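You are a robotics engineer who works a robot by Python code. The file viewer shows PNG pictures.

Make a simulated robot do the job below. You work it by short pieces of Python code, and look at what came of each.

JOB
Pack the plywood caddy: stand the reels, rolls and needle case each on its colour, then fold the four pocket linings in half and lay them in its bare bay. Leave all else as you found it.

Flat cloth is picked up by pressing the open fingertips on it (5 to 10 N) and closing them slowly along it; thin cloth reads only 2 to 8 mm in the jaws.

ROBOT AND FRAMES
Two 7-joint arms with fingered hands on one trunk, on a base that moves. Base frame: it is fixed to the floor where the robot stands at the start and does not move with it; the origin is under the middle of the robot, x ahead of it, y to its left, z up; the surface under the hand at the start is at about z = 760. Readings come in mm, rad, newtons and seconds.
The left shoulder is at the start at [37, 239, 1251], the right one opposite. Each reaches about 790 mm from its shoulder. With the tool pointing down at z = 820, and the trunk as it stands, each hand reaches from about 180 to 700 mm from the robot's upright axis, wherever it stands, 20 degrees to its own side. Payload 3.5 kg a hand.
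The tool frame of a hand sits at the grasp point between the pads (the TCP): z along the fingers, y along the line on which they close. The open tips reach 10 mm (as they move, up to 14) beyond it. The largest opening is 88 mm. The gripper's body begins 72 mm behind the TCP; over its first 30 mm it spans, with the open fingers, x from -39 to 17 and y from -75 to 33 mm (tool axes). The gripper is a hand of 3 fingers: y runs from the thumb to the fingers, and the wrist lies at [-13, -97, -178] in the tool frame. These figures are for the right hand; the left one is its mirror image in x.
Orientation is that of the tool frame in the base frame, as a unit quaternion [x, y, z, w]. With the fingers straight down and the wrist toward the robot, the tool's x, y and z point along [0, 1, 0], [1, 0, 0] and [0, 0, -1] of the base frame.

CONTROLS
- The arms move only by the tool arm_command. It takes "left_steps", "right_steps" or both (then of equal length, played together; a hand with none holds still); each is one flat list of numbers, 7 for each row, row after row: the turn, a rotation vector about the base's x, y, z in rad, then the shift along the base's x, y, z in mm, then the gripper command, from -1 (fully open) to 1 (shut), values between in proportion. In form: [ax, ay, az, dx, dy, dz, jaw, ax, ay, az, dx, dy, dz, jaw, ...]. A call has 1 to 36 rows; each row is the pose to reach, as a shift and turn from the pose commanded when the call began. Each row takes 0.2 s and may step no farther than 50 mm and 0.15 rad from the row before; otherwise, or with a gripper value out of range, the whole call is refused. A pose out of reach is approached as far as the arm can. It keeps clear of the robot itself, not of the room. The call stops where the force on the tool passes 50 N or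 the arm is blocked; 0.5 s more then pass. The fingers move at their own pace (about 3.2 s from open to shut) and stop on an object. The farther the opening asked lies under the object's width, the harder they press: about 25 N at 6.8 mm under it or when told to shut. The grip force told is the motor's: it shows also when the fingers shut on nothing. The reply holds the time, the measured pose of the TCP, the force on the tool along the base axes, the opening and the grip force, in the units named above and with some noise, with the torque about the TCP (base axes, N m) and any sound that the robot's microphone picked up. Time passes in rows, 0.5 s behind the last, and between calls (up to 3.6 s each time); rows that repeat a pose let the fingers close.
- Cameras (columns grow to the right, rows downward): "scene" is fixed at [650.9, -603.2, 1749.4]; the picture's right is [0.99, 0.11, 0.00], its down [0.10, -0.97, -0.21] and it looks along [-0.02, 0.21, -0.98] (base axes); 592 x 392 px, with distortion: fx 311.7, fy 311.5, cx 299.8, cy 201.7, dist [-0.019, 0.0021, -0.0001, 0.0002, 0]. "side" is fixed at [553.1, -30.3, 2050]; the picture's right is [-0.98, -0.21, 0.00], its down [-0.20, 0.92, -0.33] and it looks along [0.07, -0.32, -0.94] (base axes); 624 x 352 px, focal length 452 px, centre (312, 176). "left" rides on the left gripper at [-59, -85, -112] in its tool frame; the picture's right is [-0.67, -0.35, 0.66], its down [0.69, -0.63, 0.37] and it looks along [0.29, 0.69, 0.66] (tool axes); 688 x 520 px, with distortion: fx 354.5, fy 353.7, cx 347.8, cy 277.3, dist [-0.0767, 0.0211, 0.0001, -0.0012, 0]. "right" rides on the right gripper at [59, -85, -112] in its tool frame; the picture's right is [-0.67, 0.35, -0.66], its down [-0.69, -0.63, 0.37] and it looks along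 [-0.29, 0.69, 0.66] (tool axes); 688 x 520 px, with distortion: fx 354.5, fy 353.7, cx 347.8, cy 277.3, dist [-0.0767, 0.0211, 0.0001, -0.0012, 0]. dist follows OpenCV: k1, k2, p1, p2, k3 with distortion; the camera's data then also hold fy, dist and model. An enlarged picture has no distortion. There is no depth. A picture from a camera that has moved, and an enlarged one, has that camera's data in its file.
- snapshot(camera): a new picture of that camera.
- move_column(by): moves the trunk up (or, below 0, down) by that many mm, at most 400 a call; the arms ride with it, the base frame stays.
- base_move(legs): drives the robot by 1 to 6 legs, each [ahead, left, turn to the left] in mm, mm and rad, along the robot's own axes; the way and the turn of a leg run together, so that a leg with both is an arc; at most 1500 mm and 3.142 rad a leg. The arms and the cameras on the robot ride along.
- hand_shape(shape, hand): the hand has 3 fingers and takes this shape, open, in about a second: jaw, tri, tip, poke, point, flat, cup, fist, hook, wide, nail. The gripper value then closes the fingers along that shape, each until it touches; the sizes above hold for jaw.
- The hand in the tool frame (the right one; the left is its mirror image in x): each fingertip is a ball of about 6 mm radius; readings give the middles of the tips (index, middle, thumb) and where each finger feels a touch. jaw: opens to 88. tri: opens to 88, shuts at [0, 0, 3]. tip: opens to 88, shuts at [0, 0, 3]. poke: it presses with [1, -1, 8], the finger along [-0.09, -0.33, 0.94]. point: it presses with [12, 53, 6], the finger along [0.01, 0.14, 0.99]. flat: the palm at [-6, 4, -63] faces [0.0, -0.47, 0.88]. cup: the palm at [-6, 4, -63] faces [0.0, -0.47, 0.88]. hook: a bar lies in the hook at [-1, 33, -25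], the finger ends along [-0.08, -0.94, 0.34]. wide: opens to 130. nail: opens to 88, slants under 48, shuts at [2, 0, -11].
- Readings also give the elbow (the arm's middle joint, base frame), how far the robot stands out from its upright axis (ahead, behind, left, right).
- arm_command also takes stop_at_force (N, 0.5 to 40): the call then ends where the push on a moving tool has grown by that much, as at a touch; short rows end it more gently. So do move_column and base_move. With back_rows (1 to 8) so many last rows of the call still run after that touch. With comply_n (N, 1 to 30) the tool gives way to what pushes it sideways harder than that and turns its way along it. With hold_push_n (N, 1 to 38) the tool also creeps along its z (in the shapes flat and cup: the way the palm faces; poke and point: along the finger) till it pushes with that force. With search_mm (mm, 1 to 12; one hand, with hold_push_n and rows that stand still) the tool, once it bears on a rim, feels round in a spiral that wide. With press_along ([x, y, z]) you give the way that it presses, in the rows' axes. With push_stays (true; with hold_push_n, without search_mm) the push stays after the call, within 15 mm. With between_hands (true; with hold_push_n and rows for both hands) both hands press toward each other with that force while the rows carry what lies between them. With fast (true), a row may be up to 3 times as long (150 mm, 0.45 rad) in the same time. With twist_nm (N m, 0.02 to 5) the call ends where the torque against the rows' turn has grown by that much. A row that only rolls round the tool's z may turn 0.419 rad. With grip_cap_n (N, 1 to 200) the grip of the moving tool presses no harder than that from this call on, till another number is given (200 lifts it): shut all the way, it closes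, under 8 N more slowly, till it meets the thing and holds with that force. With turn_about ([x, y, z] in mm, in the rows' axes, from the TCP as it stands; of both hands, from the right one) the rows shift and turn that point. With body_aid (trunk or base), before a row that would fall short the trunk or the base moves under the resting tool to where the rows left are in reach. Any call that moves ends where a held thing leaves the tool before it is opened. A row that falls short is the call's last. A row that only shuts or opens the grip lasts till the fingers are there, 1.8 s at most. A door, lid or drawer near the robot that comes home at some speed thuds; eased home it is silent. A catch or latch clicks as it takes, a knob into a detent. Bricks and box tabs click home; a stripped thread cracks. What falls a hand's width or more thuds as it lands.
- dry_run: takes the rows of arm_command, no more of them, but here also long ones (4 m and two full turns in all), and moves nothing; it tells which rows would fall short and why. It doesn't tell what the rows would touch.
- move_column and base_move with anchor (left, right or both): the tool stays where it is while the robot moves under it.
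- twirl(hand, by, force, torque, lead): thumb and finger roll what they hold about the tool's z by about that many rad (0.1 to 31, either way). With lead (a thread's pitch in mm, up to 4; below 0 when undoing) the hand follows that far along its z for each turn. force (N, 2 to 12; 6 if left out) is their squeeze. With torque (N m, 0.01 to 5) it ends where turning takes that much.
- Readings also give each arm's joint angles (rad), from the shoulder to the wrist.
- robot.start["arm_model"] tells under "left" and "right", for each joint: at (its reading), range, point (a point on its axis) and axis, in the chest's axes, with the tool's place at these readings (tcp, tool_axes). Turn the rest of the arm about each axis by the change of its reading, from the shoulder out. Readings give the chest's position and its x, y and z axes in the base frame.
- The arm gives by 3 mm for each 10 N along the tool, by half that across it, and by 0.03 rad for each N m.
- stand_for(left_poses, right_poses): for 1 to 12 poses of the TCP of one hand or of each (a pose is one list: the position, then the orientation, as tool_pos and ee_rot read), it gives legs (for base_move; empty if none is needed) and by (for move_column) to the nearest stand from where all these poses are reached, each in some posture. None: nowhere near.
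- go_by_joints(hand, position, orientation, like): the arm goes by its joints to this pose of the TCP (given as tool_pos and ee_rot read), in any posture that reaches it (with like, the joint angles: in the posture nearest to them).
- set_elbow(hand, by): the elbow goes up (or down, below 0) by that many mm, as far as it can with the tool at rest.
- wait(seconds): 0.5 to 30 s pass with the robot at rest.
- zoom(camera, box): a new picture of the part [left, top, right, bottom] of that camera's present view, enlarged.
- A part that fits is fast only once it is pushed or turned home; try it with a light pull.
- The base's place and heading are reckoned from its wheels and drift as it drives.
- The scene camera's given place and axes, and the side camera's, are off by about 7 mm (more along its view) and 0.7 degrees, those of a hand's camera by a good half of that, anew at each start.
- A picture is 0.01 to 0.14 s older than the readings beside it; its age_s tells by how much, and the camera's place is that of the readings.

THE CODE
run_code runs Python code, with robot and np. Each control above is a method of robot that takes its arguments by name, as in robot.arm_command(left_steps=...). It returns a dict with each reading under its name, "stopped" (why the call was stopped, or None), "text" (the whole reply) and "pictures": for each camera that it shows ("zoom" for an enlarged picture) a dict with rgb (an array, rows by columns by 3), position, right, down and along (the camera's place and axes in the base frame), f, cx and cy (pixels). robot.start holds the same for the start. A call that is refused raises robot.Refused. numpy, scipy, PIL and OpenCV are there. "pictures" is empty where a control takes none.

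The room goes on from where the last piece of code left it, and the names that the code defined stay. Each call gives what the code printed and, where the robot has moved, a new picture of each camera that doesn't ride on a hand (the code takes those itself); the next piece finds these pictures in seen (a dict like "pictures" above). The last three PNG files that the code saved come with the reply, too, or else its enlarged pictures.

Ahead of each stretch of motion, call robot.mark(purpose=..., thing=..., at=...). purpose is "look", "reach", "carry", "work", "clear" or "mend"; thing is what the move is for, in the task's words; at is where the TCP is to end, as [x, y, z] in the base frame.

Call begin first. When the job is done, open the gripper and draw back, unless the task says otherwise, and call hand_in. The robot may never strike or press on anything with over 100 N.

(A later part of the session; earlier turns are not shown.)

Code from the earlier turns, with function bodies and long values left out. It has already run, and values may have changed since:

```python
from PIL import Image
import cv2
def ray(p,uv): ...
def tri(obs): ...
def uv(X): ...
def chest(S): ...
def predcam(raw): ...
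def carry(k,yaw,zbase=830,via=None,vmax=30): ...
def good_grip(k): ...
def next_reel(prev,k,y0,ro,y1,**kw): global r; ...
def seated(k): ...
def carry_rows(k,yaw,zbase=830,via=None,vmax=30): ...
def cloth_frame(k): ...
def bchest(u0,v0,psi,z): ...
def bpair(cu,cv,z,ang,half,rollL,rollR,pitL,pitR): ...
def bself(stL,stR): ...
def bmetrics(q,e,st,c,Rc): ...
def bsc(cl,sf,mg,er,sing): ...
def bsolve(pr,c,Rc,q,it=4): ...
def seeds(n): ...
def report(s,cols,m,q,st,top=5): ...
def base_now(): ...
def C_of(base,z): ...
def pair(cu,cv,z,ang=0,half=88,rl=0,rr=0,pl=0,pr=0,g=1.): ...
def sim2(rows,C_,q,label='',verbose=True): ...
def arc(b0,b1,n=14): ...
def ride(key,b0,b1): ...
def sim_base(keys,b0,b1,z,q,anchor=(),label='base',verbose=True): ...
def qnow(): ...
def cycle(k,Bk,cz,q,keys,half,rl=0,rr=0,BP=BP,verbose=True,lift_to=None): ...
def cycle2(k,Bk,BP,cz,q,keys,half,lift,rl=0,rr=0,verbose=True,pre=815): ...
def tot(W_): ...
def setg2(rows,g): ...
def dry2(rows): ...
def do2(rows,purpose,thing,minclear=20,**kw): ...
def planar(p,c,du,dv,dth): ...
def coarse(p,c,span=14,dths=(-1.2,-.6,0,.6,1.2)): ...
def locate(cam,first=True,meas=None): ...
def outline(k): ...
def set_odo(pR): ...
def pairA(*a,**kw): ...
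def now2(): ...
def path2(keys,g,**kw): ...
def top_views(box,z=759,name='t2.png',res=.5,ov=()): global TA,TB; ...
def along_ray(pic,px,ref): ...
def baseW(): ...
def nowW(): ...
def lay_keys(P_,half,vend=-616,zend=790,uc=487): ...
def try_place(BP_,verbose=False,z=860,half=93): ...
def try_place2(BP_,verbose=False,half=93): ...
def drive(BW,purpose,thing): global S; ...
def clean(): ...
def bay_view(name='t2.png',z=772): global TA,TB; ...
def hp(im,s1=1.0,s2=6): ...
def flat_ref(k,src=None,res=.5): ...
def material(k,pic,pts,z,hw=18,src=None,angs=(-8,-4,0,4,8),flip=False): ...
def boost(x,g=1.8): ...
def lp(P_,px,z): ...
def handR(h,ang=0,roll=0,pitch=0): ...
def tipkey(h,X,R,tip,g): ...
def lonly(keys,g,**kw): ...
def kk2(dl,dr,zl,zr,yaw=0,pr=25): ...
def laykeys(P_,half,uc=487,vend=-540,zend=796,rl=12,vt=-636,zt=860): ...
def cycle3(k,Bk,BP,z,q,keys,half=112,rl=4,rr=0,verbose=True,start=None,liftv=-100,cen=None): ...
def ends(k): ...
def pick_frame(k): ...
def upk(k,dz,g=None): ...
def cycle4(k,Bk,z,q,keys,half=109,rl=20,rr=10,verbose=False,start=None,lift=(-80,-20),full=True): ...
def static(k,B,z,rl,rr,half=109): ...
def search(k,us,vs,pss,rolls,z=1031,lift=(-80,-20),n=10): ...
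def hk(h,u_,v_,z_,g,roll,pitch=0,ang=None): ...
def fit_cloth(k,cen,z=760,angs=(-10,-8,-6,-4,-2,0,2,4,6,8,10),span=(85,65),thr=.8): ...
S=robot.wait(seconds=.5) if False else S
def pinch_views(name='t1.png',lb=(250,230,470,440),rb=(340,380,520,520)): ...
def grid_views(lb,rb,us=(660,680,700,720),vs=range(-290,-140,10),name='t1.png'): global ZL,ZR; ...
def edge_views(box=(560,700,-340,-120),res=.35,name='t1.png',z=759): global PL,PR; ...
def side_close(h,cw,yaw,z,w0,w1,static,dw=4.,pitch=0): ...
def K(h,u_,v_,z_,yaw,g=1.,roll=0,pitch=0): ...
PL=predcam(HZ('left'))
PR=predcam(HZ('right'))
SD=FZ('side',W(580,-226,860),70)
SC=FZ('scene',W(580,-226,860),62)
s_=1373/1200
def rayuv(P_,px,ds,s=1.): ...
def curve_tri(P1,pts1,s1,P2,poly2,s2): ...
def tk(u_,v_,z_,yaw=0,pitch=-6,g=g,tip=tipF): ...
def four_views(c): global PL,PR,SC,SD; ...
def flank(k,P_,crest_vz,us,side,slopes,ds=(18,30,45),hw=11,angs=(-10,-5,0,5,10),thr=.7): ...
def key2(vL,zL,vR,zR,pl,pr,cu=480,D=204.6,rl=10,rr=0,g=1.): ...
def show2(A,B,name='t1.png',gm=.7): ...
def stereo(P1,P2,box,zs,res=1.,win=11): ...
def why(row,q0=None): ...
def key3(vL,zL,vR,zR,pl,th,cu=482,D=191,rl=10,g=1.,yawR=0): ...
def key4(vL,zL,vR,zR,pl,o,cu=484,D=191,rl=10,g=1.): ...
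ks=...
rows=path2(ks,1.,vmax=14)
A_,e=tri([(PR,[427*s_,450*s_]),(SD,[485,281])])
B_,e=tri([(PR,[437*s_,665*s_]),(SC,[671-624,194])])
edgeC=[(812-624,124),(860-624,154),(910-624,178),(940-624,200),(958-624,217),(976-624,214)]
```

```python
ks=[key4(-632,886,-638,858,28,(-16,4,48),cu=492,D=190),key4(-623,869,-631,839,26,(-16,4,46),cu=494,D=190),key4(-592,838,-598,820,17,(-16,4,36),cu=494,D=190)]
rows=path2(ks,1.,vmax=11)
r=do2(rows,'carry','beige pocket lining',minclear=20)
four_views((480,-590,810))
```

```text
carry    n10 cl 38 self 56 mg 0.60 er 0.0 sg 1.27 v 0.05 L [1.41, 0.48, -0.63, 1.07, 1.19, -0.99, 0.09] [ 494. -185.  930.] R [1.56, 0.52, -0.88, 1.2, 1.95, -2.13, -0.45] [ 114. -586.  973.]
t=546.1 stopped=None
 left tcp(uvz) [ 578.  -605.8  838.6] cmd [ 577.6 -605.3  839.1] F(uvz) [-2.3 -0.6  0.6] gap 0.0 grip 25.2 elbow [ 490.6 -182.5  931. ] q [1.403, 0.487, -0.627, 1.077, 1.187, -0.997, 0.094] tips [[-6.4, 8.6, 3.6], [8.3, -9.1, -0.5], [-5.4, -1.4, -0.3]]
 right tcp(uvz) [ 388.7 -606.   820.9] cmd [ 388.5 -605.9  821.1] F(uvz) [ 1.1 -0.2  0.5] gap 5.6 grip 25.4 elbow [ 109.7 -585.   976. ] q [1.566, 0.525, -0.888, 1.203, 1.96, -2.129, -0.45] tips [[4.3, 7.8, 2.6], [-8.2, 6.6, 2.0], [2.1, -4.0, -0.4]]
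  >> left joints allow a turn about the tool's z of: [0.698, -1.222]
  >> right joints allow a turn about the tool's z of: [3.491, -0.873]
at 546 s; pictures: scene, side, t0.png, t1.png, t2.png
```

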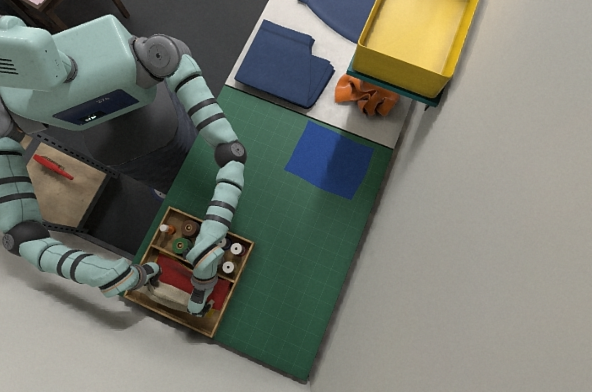

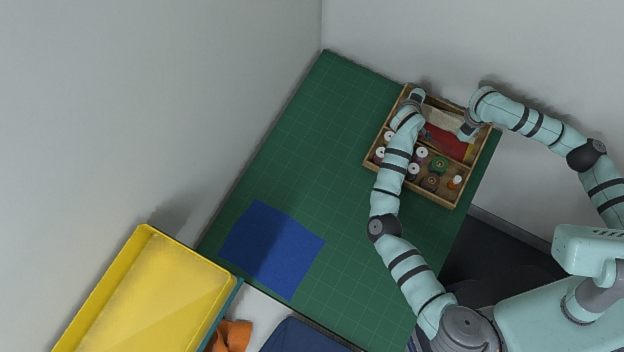

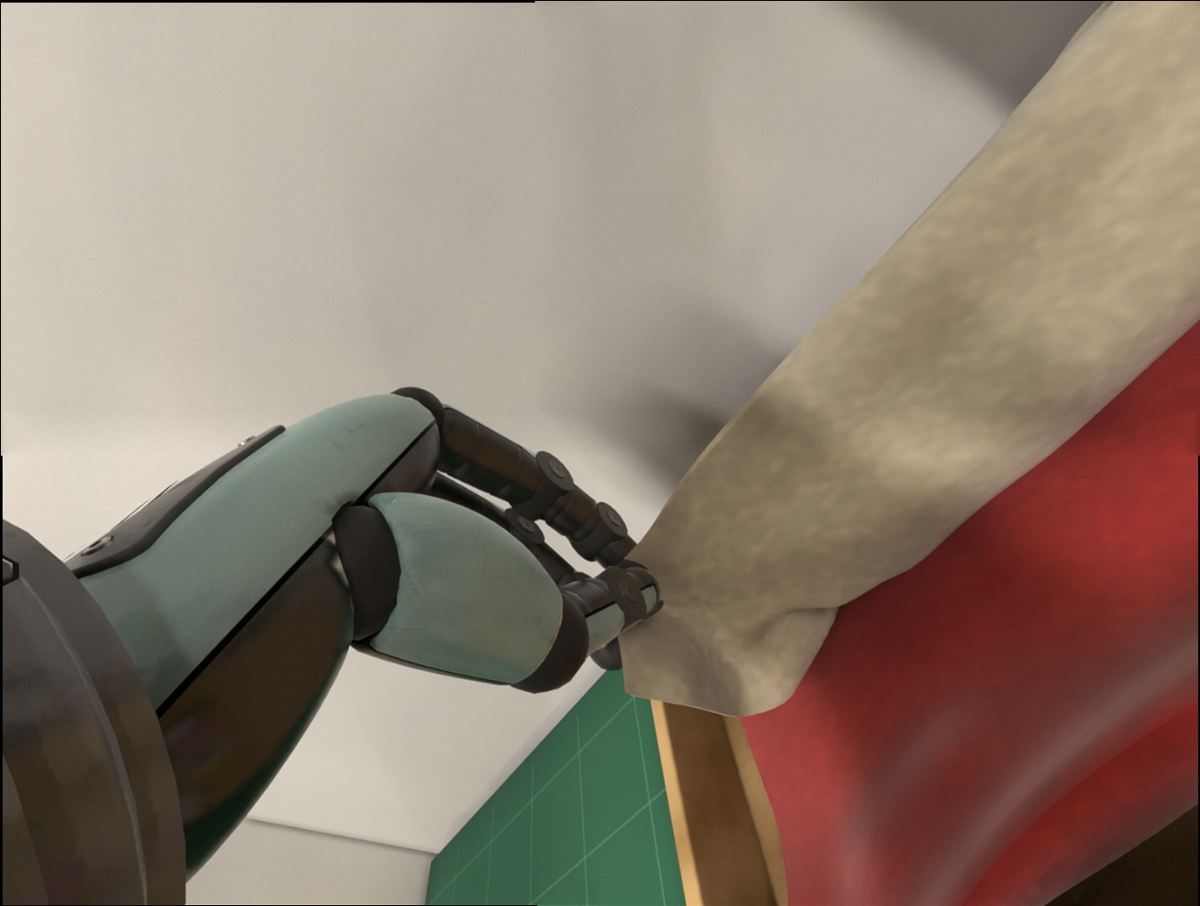

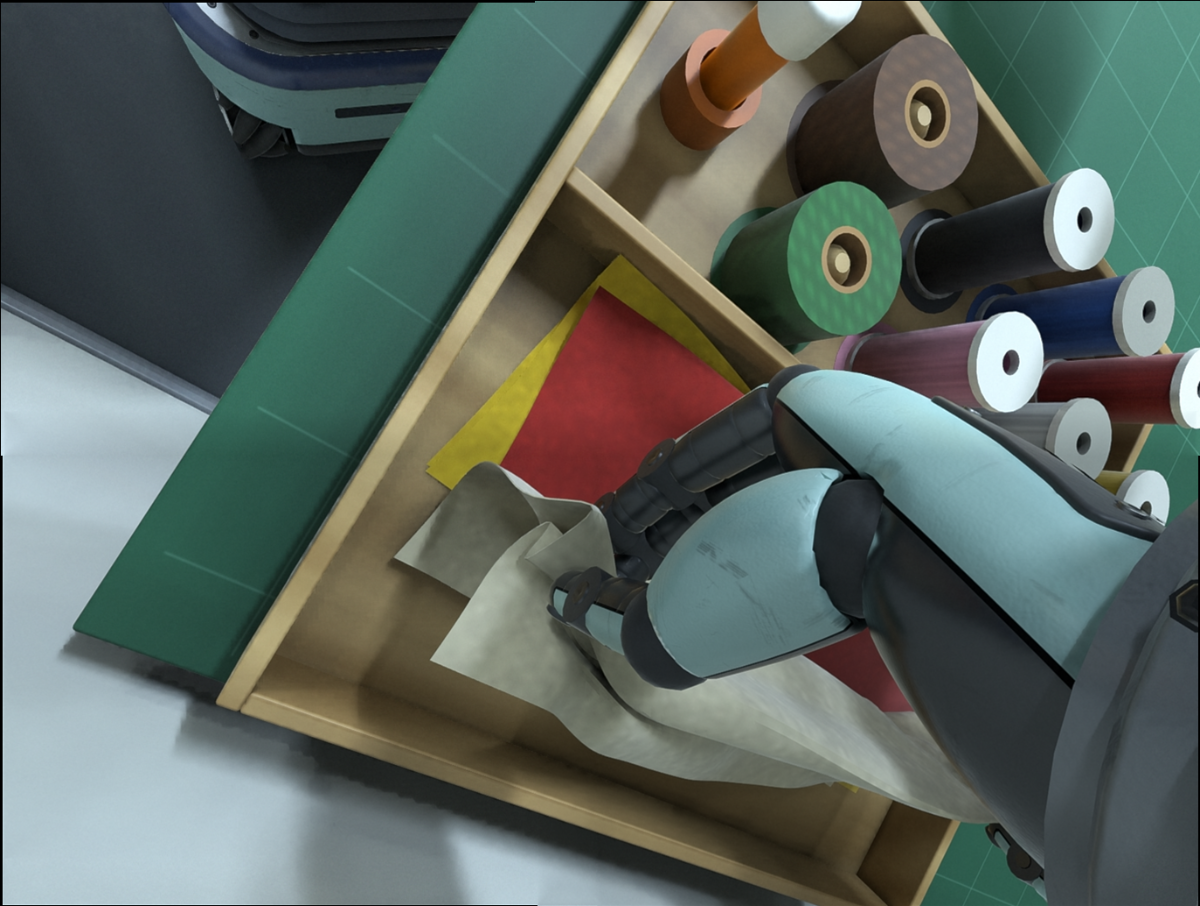

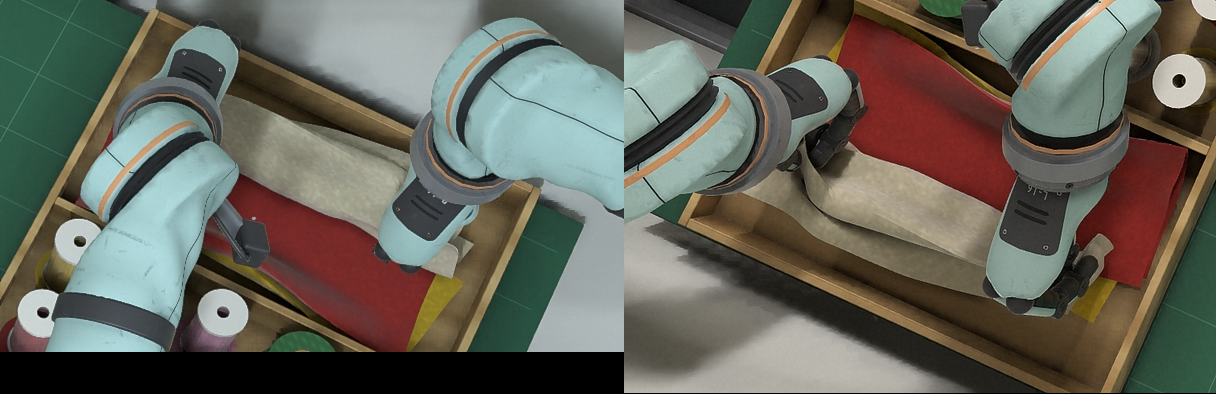

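```python
ks=[key4(-568,817,-570,809,10,(-17,5,27),cu=494,D=190),key4(-546,802,-546,801,3,(-18,6,19),cu=494,D=189)]
rows=path2(ks,1.,vmax=10)
r=do2(rows,'carry','beige pocket lining',minclear=20)
four_views((480,-570,800))
```

```text
carry    n 7 cl 45 self 71 mg 0.75 er 0.0 sg 1.33 v 0.04 L [1.4, 0.52, -0.68, 1.09, 1.31, -1.25, 0.14] [ 502. -176.  931.] R [1.43, 0.54, -0.77, 1.32, 2.01, -1.97, -0.48] [  93. -590.  939.]
t=547.8 stopped=None
 left tcp(uvz) [ 579.5 -559.9  802.2] cmd [ 578.9 -559.3  803.1] F(uvz) [-1.9 -0.7  1.4] gap 0.0 grip 25.0 elbow [ 498.2 -172.9  933. ] q [1.396, 0.531, -0.677, 1.101, 1.314, -1.251, 0.136] tips [[-6.4, 8.6, 3.6], [8.3, -9.1, -0.5], [-5.4, -1.4, -0.3]]
 right tcp(uvz) [ 390.  -554.2  801.9] cmd [ 390.  -553.9  802.1] F(uvz) [ 2.  -0.5  1.2] gap 5.6 grip 24.9 elbow [  90.4 -586.6  938. ] q [1.422, 0.527, -0.75, 1.323, 2.004, -1.995, -0.461] tips [[4.2, 9.2, 3.4], [-8.8, 6.4, 2.0], [2.1, -4.0, -0.4]]
  >> left joints allow a turn about the tool's z of: [0.524, -1.396]
  >> right joints allow a turn about the tool's z of: [3.142, -1.571]
at 548 s; pictures: scene, side, t0.png, t1.png, t2.png
```

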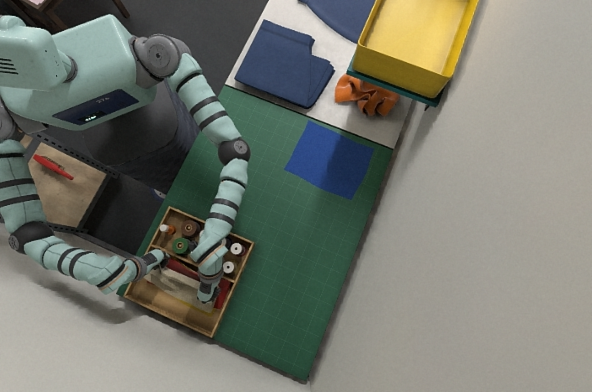

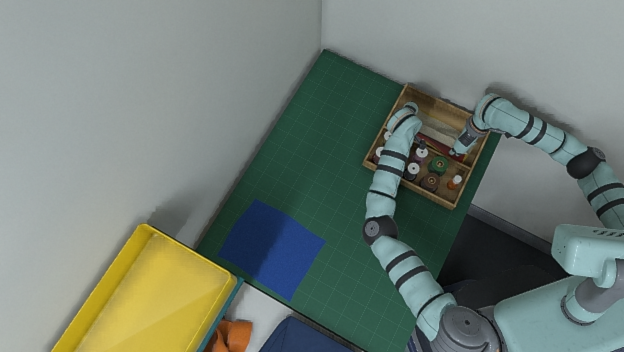

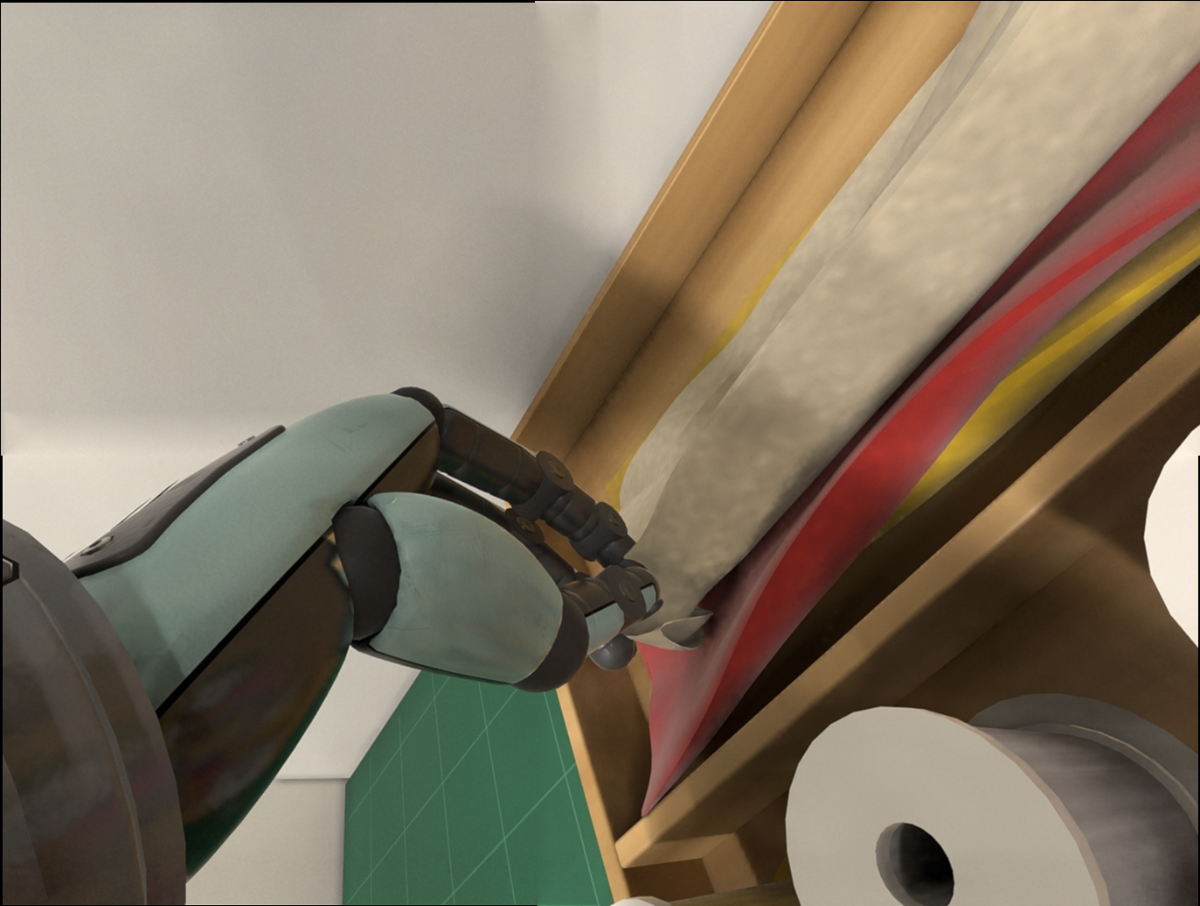

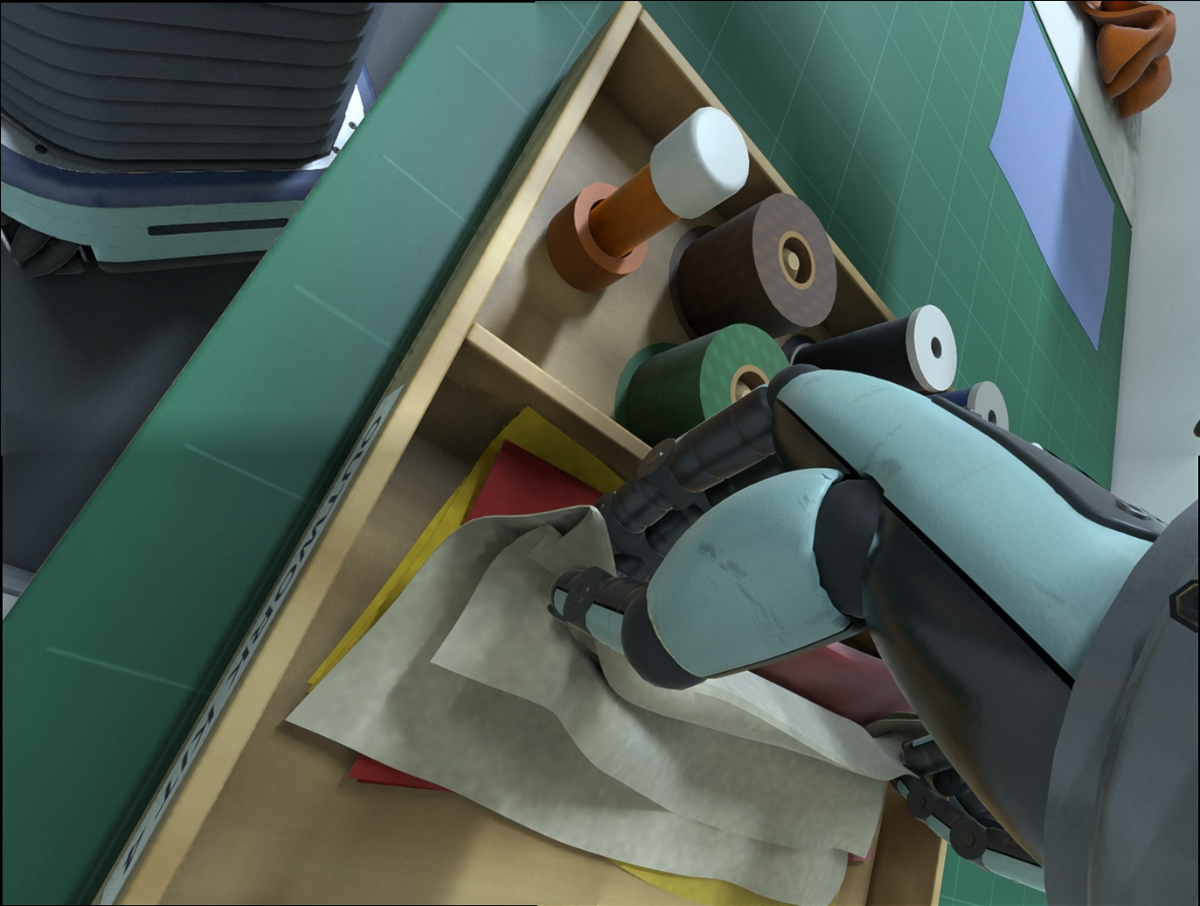

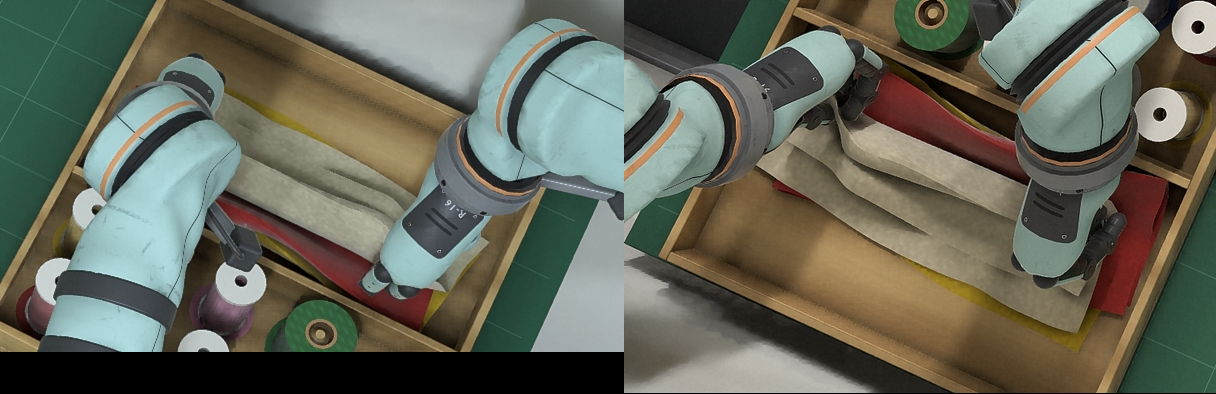

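```python
print(nowW())
print(S['text'])
```

```text
[(array([ 408. , -691.4,  802. ]), array([[ 0.9, -0.3,  0.2],
       [-0.3, -1. , -0.1],
       [ 0.2,  0.1, -1. ]]), 1.0), (array([ 226.9, -637.4,  801. ]), array([[-0.8,  0.5, -0.1],
       [ 0.5,  0.8, -0.3],
       [-0.1, -0.3, -0.9]]), 1.0)]
clock: 547.8
left_tool_pos: [395.4, -702.1, 802.2]
left_ee_rot: [0.984, -0.155, 0.082, 0.04]
left_wrist_force: [-2.0, -0.1, 1.4]
left_wrist_torque: [0.04, -0.16, 0.05]
left_finger_gap: 0.0
left_grasp_force: 25.0
left_shape: jaw
left_fingertips: [[-6.4, 8.6, 3.6], [8.3, -9.1, -0.5], [-5.4, -1.4, -0.3]]
left_joint angles: [1.396, 0.531, -0.677, 1.101, 1.314, -1.251, 0.136]
left_elbow: [428.0, -308.0, 933.0]
right_tool_pos: [215.4, -642.5, 801.9]
right_ee_rot: [0.298, 0.939, -0.174, -0.002]
right_wrist_force: [1.8, -1.1, 1.2]
right_wrist_torque: [-0.01, -0.06, -0.07]
right_finger_gap: 5.6
right_grasp_force: 24.9
right_shape: jaw
right_fingertips: [[4.2, 9.2, 3.4], [-8.8, 6.4, 2.0], [2.1, -4.0, -0.4]]
right_joint angles: [1.422, 0.527, -0.75, 1.323, 2.004, -1.995, -0.461]
right_elbow: [-81.0, -588.0, 938.0]
left joints allow a turn about the tool's z of: [0.524, -1.396]
right joints allow a turn about the tool's z of: [3.142, -1.571]
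trunk travel left (down, up): [-120.0, 335.0]
robot x, y, heading: [-17.6, -96.7, -1.072]
stands out: [760.0, 260.0, 370.0, 360.0]
chest position: [10.5, -152.3, 1032.3]
chest axes: [[0.4561, -0.8396, -0.2951], [0.8787, 0.4774, -0.0001], [0.141, -0.2593, 0.9555]]
at 548 s; pictures: none, as the robot has not moved
```

```python
four_views((494,-560,785))
bay_view('t2.png',780)
```

```text
at 548 s; pictures: t0.png, t1.png, t2.png
```

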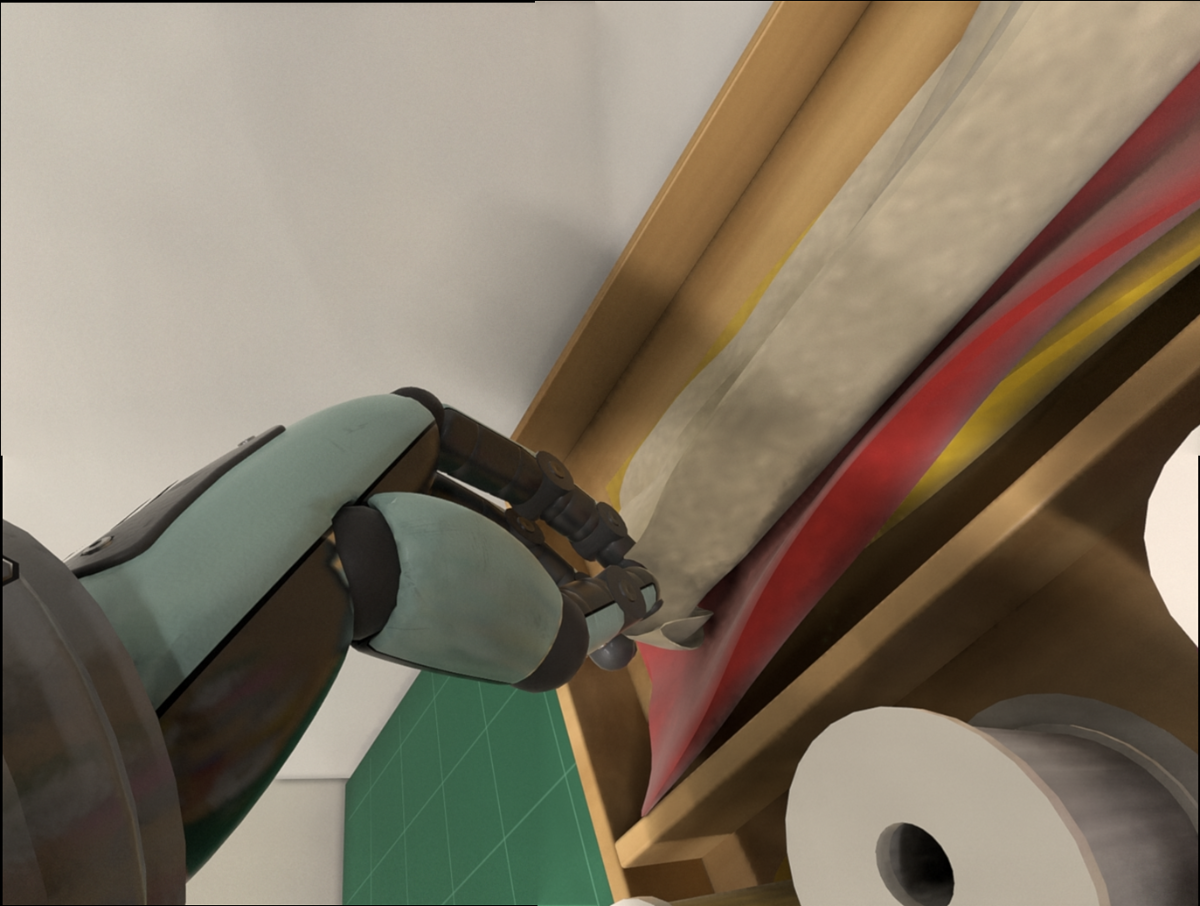

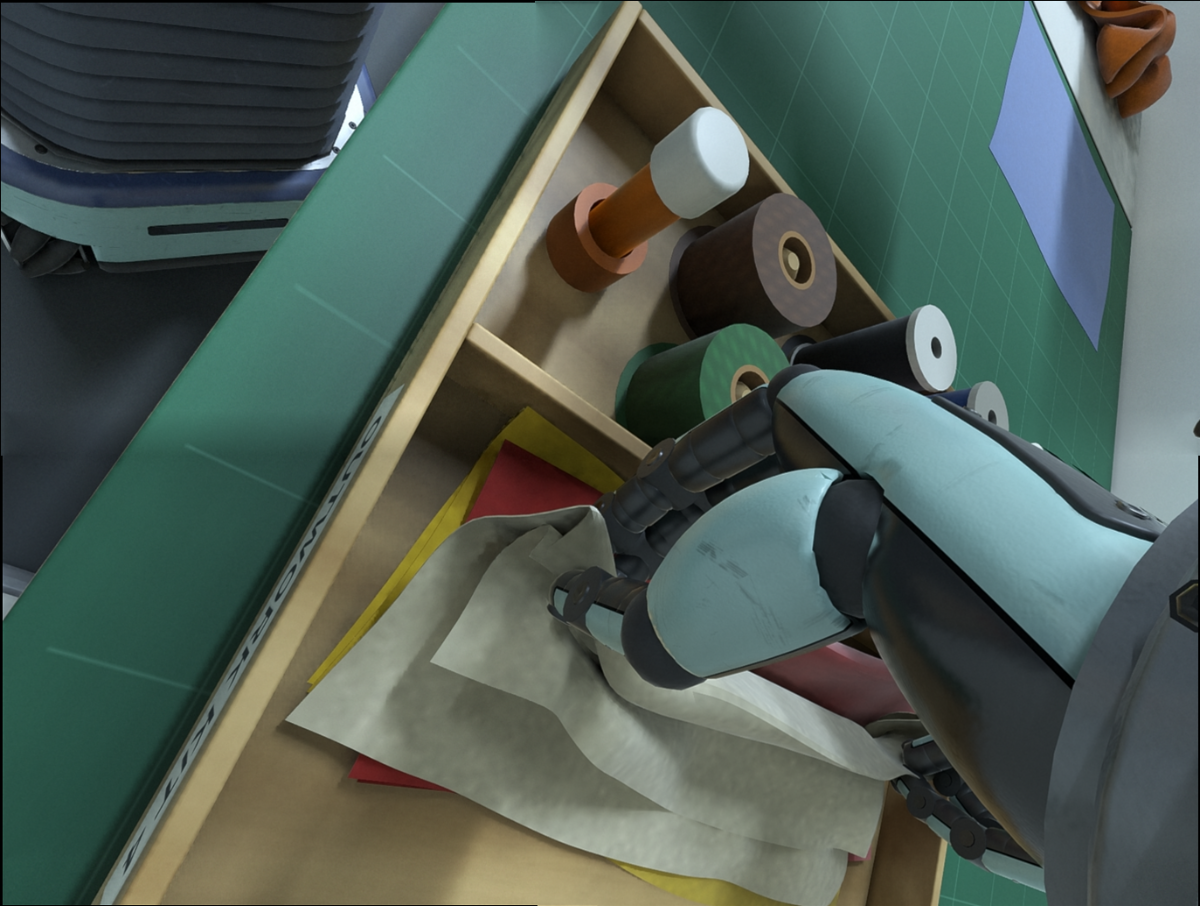

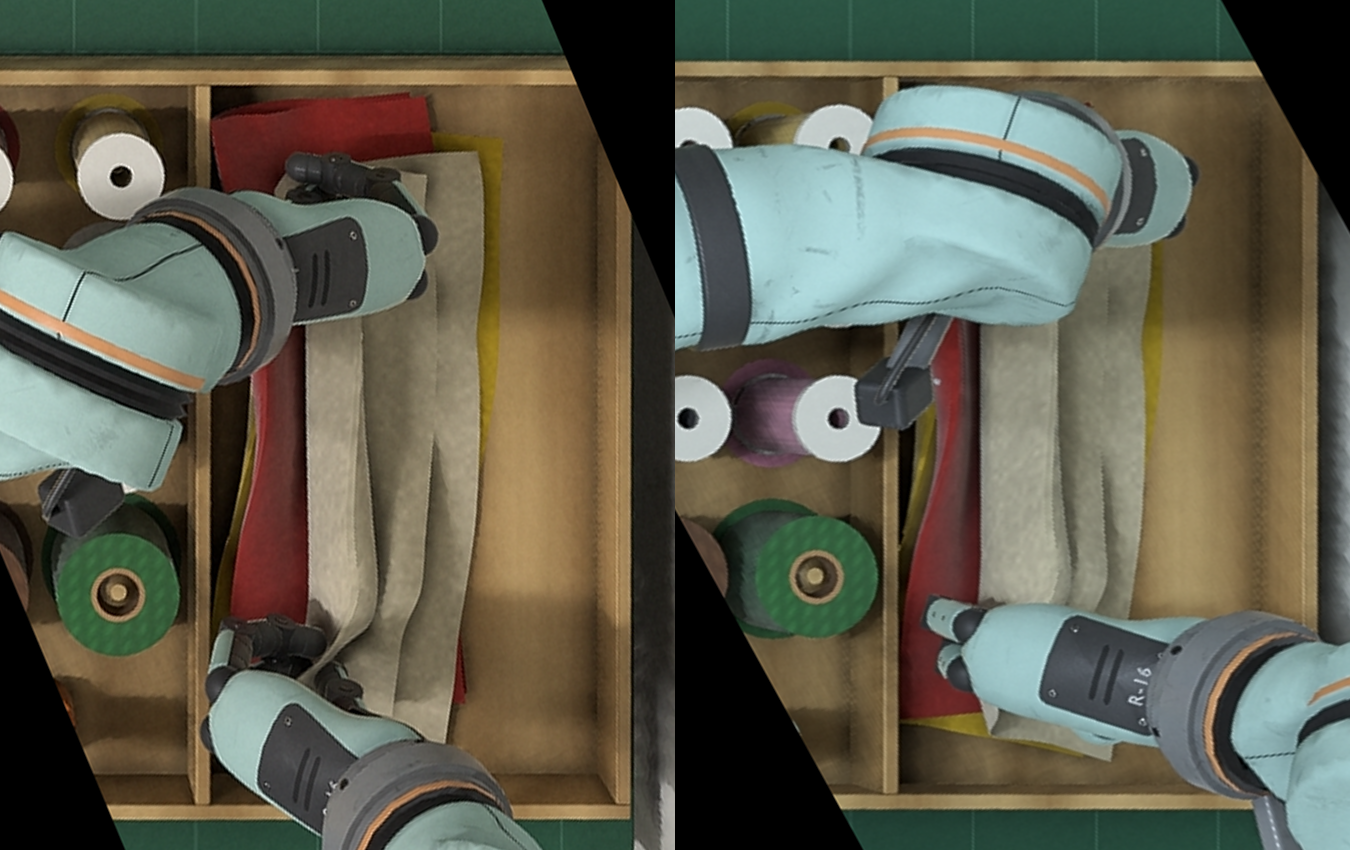

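```python
ZR=predcam(robot.zoom(camera='right',box=[240,260,400,400])['pictures']['zoom'])
ZR2=predcam(robot.zoom(camera='right',box=[280,330,560,520])['pictures']['zoom'])
ZL=predcam(robot.zoom(camera='left',box=[320,220,480,400])['pictures']['zoom'])
for P_,n in((ZR,'t0.png'),(ZR2,'t1.png'),(ZL,'t2.png')):
    im=P_['rgb'].copy();g=cv2.createCLAHE(2.5,(3,3));lab=cv2.cvtColor(im,cv2.COLOR_RGB2LAB);lab[...,0]=g.apply(lab[...,0]);im=cv2.cvtColor(lab,cv2.COLOR_LAB2RGB)
    Image.fromarray(cv2.resize(im,None,fx=1.5,fy=1.5,interpolation=cv2.INTER_CUBIC)).save(n);print(im.shape)
print(uv(PR['position']),uv(PL['position']))
```

```text
(516, 688, 3)
(516, 688, 3)
(516, 688, 3)
[ 318.2 -567.7  927.1] [ 510.6 -456.5  896.4]
at 548 s; pictures: t0.png, t1.png, t2.png
```

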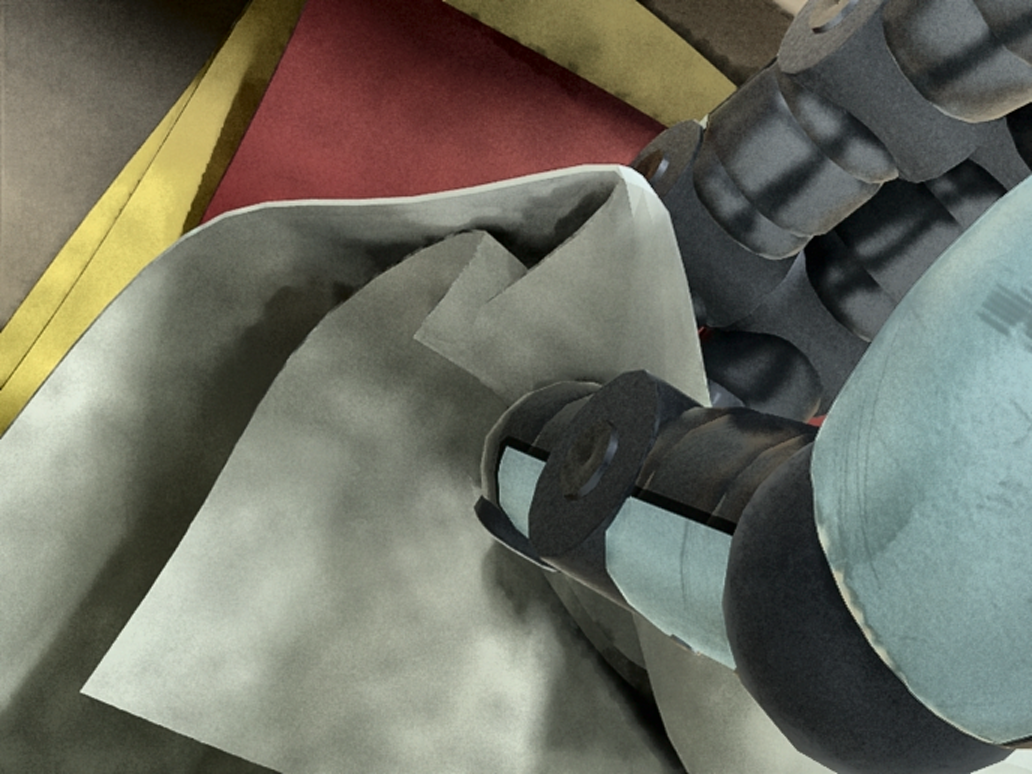

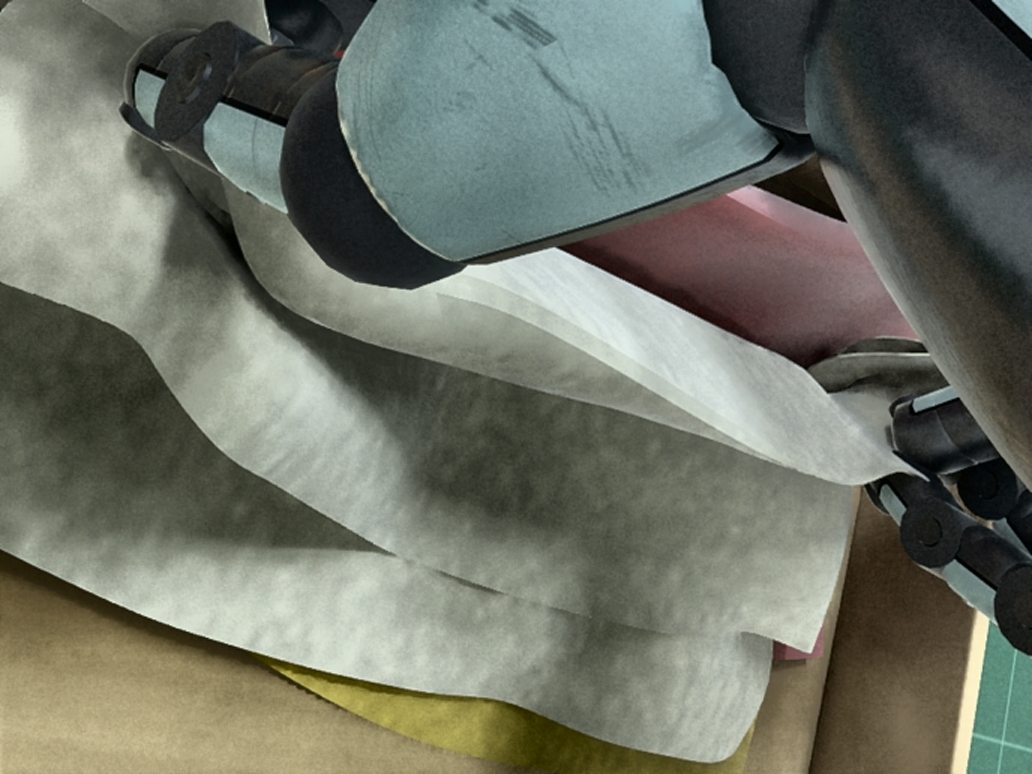

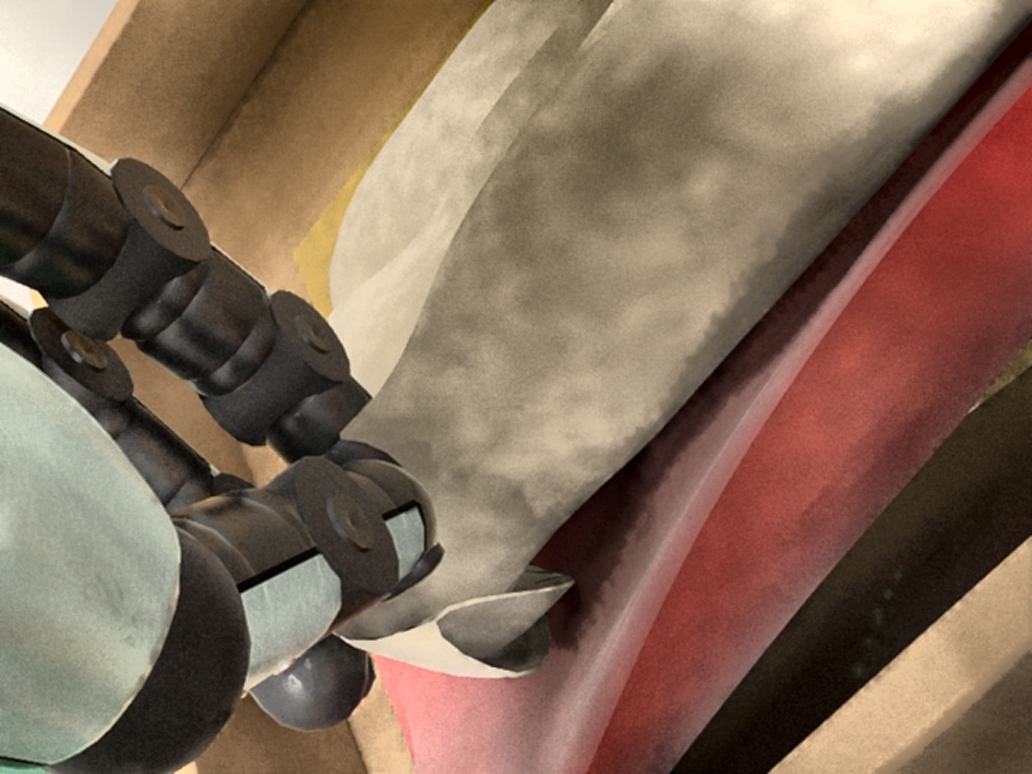

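```python
s_=688/1200
def onz(P_,px,z,s=s_):
    d=ray(P_,[px[0]*s,px[1]*s])[0];o=np.array(P_['position']);return uv(o+d*(z-o[2])/d[2]).round(0)
for nm,px in(('bot near',(285,720)),('top near',(432,661)),('top far',(870,855)),('bot far',(838,903)),('red',(348,779))):
    print(nm,[onz(PR,px,z).tolist() for z in(772,778,790)])
ks=[key4(-570,820,-572,815,10,(-17,5,27),cu=494,D=189),key4(-595,841,-598,830,17,(-16,4,36),cu=494,D=189),key4(-604,845,-608,834,20,(-16,4,40),cu=494,D=189)]
rows=path2(ks,1.,vmax=11,blend=10)
r=do2(rows,'mend','beige pocket lining',minclear=3)
```

```text
bot near [[291.0, -540.0, 772.0], [292.0, -542.0, 778.0], [294.0, -544.0, 790.0]]
top near [[298.0, -527.0, 772.0], [299.0, -528.0, 778.0], [301.0, -532.0, 790.0]]
top far [[352.0, -520.0, 772.0], [351.0, -522.0, 778.0], [348.0, -526.0, 790.0]]
bot far [[351.0, -528.0, 772.0], [350.0, -530.0, 778.0], [347.0, -533.0, 790.0]]
red [[298.0, -543.0, 772.0], [299.0, -544.0, 778.0], [301.0, -546.0, 790.0]]
mend     n 8 cl 46 self 67 mg 0.68 er 0.0 sg 1.34 v 0.05 L [1.41, 0.46, -0.61, 1.03, 1.18, -0.93, 0.04] [ 490. -191.  930.] R [1.59, 0.52, -0.89, 1.18, 1.95, -2.18, -0.43] [ 118. -584.  982.]
t=549.9 stopped=None
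 left tcp(uvz) [ 577.2 -617.5  845.1] cmd [ 577.1 -617.3  846.1] F(uvz) [-1.3 -0.1 -0.4] gap 0.0 grip 25.1 elbow [ 487.2 -188.7  932. ] q [1.412, 0.463, -0.611, 1.04, 1.18, -0.939, 0.045] tips [[-6.4, 8.6, 3.6], [8.3, -9.1, -0.5], [-5.4, -1.4, -0.3]]
 right tcp(uvz) [ 388.5 -615.7  835. ] cmd [ 388.4 -615.9  835.1] F(uvz) [ 1.6  2.8 -0.5] gap 5.6 grip 24.7 elbow [ 114.5 -583.6  986. ] q [1.599, 0.522, -0.901, 1.187, 1.958, -2.185, -0.422] tips [[5.1, 8.4, 3.5], [-8.8, 6.4, 2.0], [2.1, -4.0, -0.4]]
  >> left joints allow a turn about the tool's z of: [0.524, -1.222]
  >> right joints allow a turn about the tool's z of: [3.491, -0.873]
at 550 s; pictures: scene, side
```

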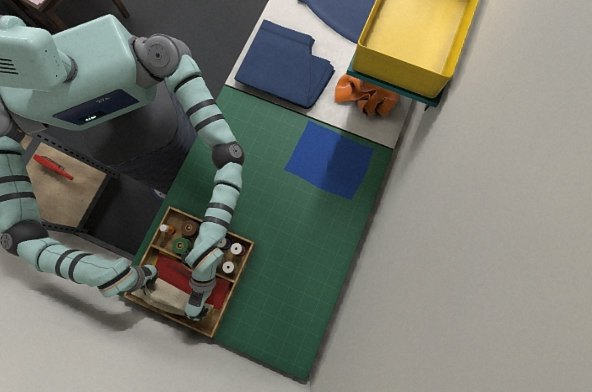

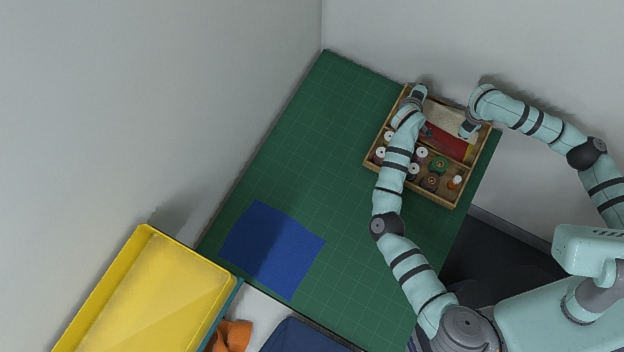

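```python
four_views((494,-590,800));print(PR['rgb'].shape,PL['rgb'].shape)
bay_view('t2.png',778)
```

```text
(1034, 1373, 3) (1034, 1373, 3)
at 550 s; pictures: t0.png, t1.png, t2.png
```

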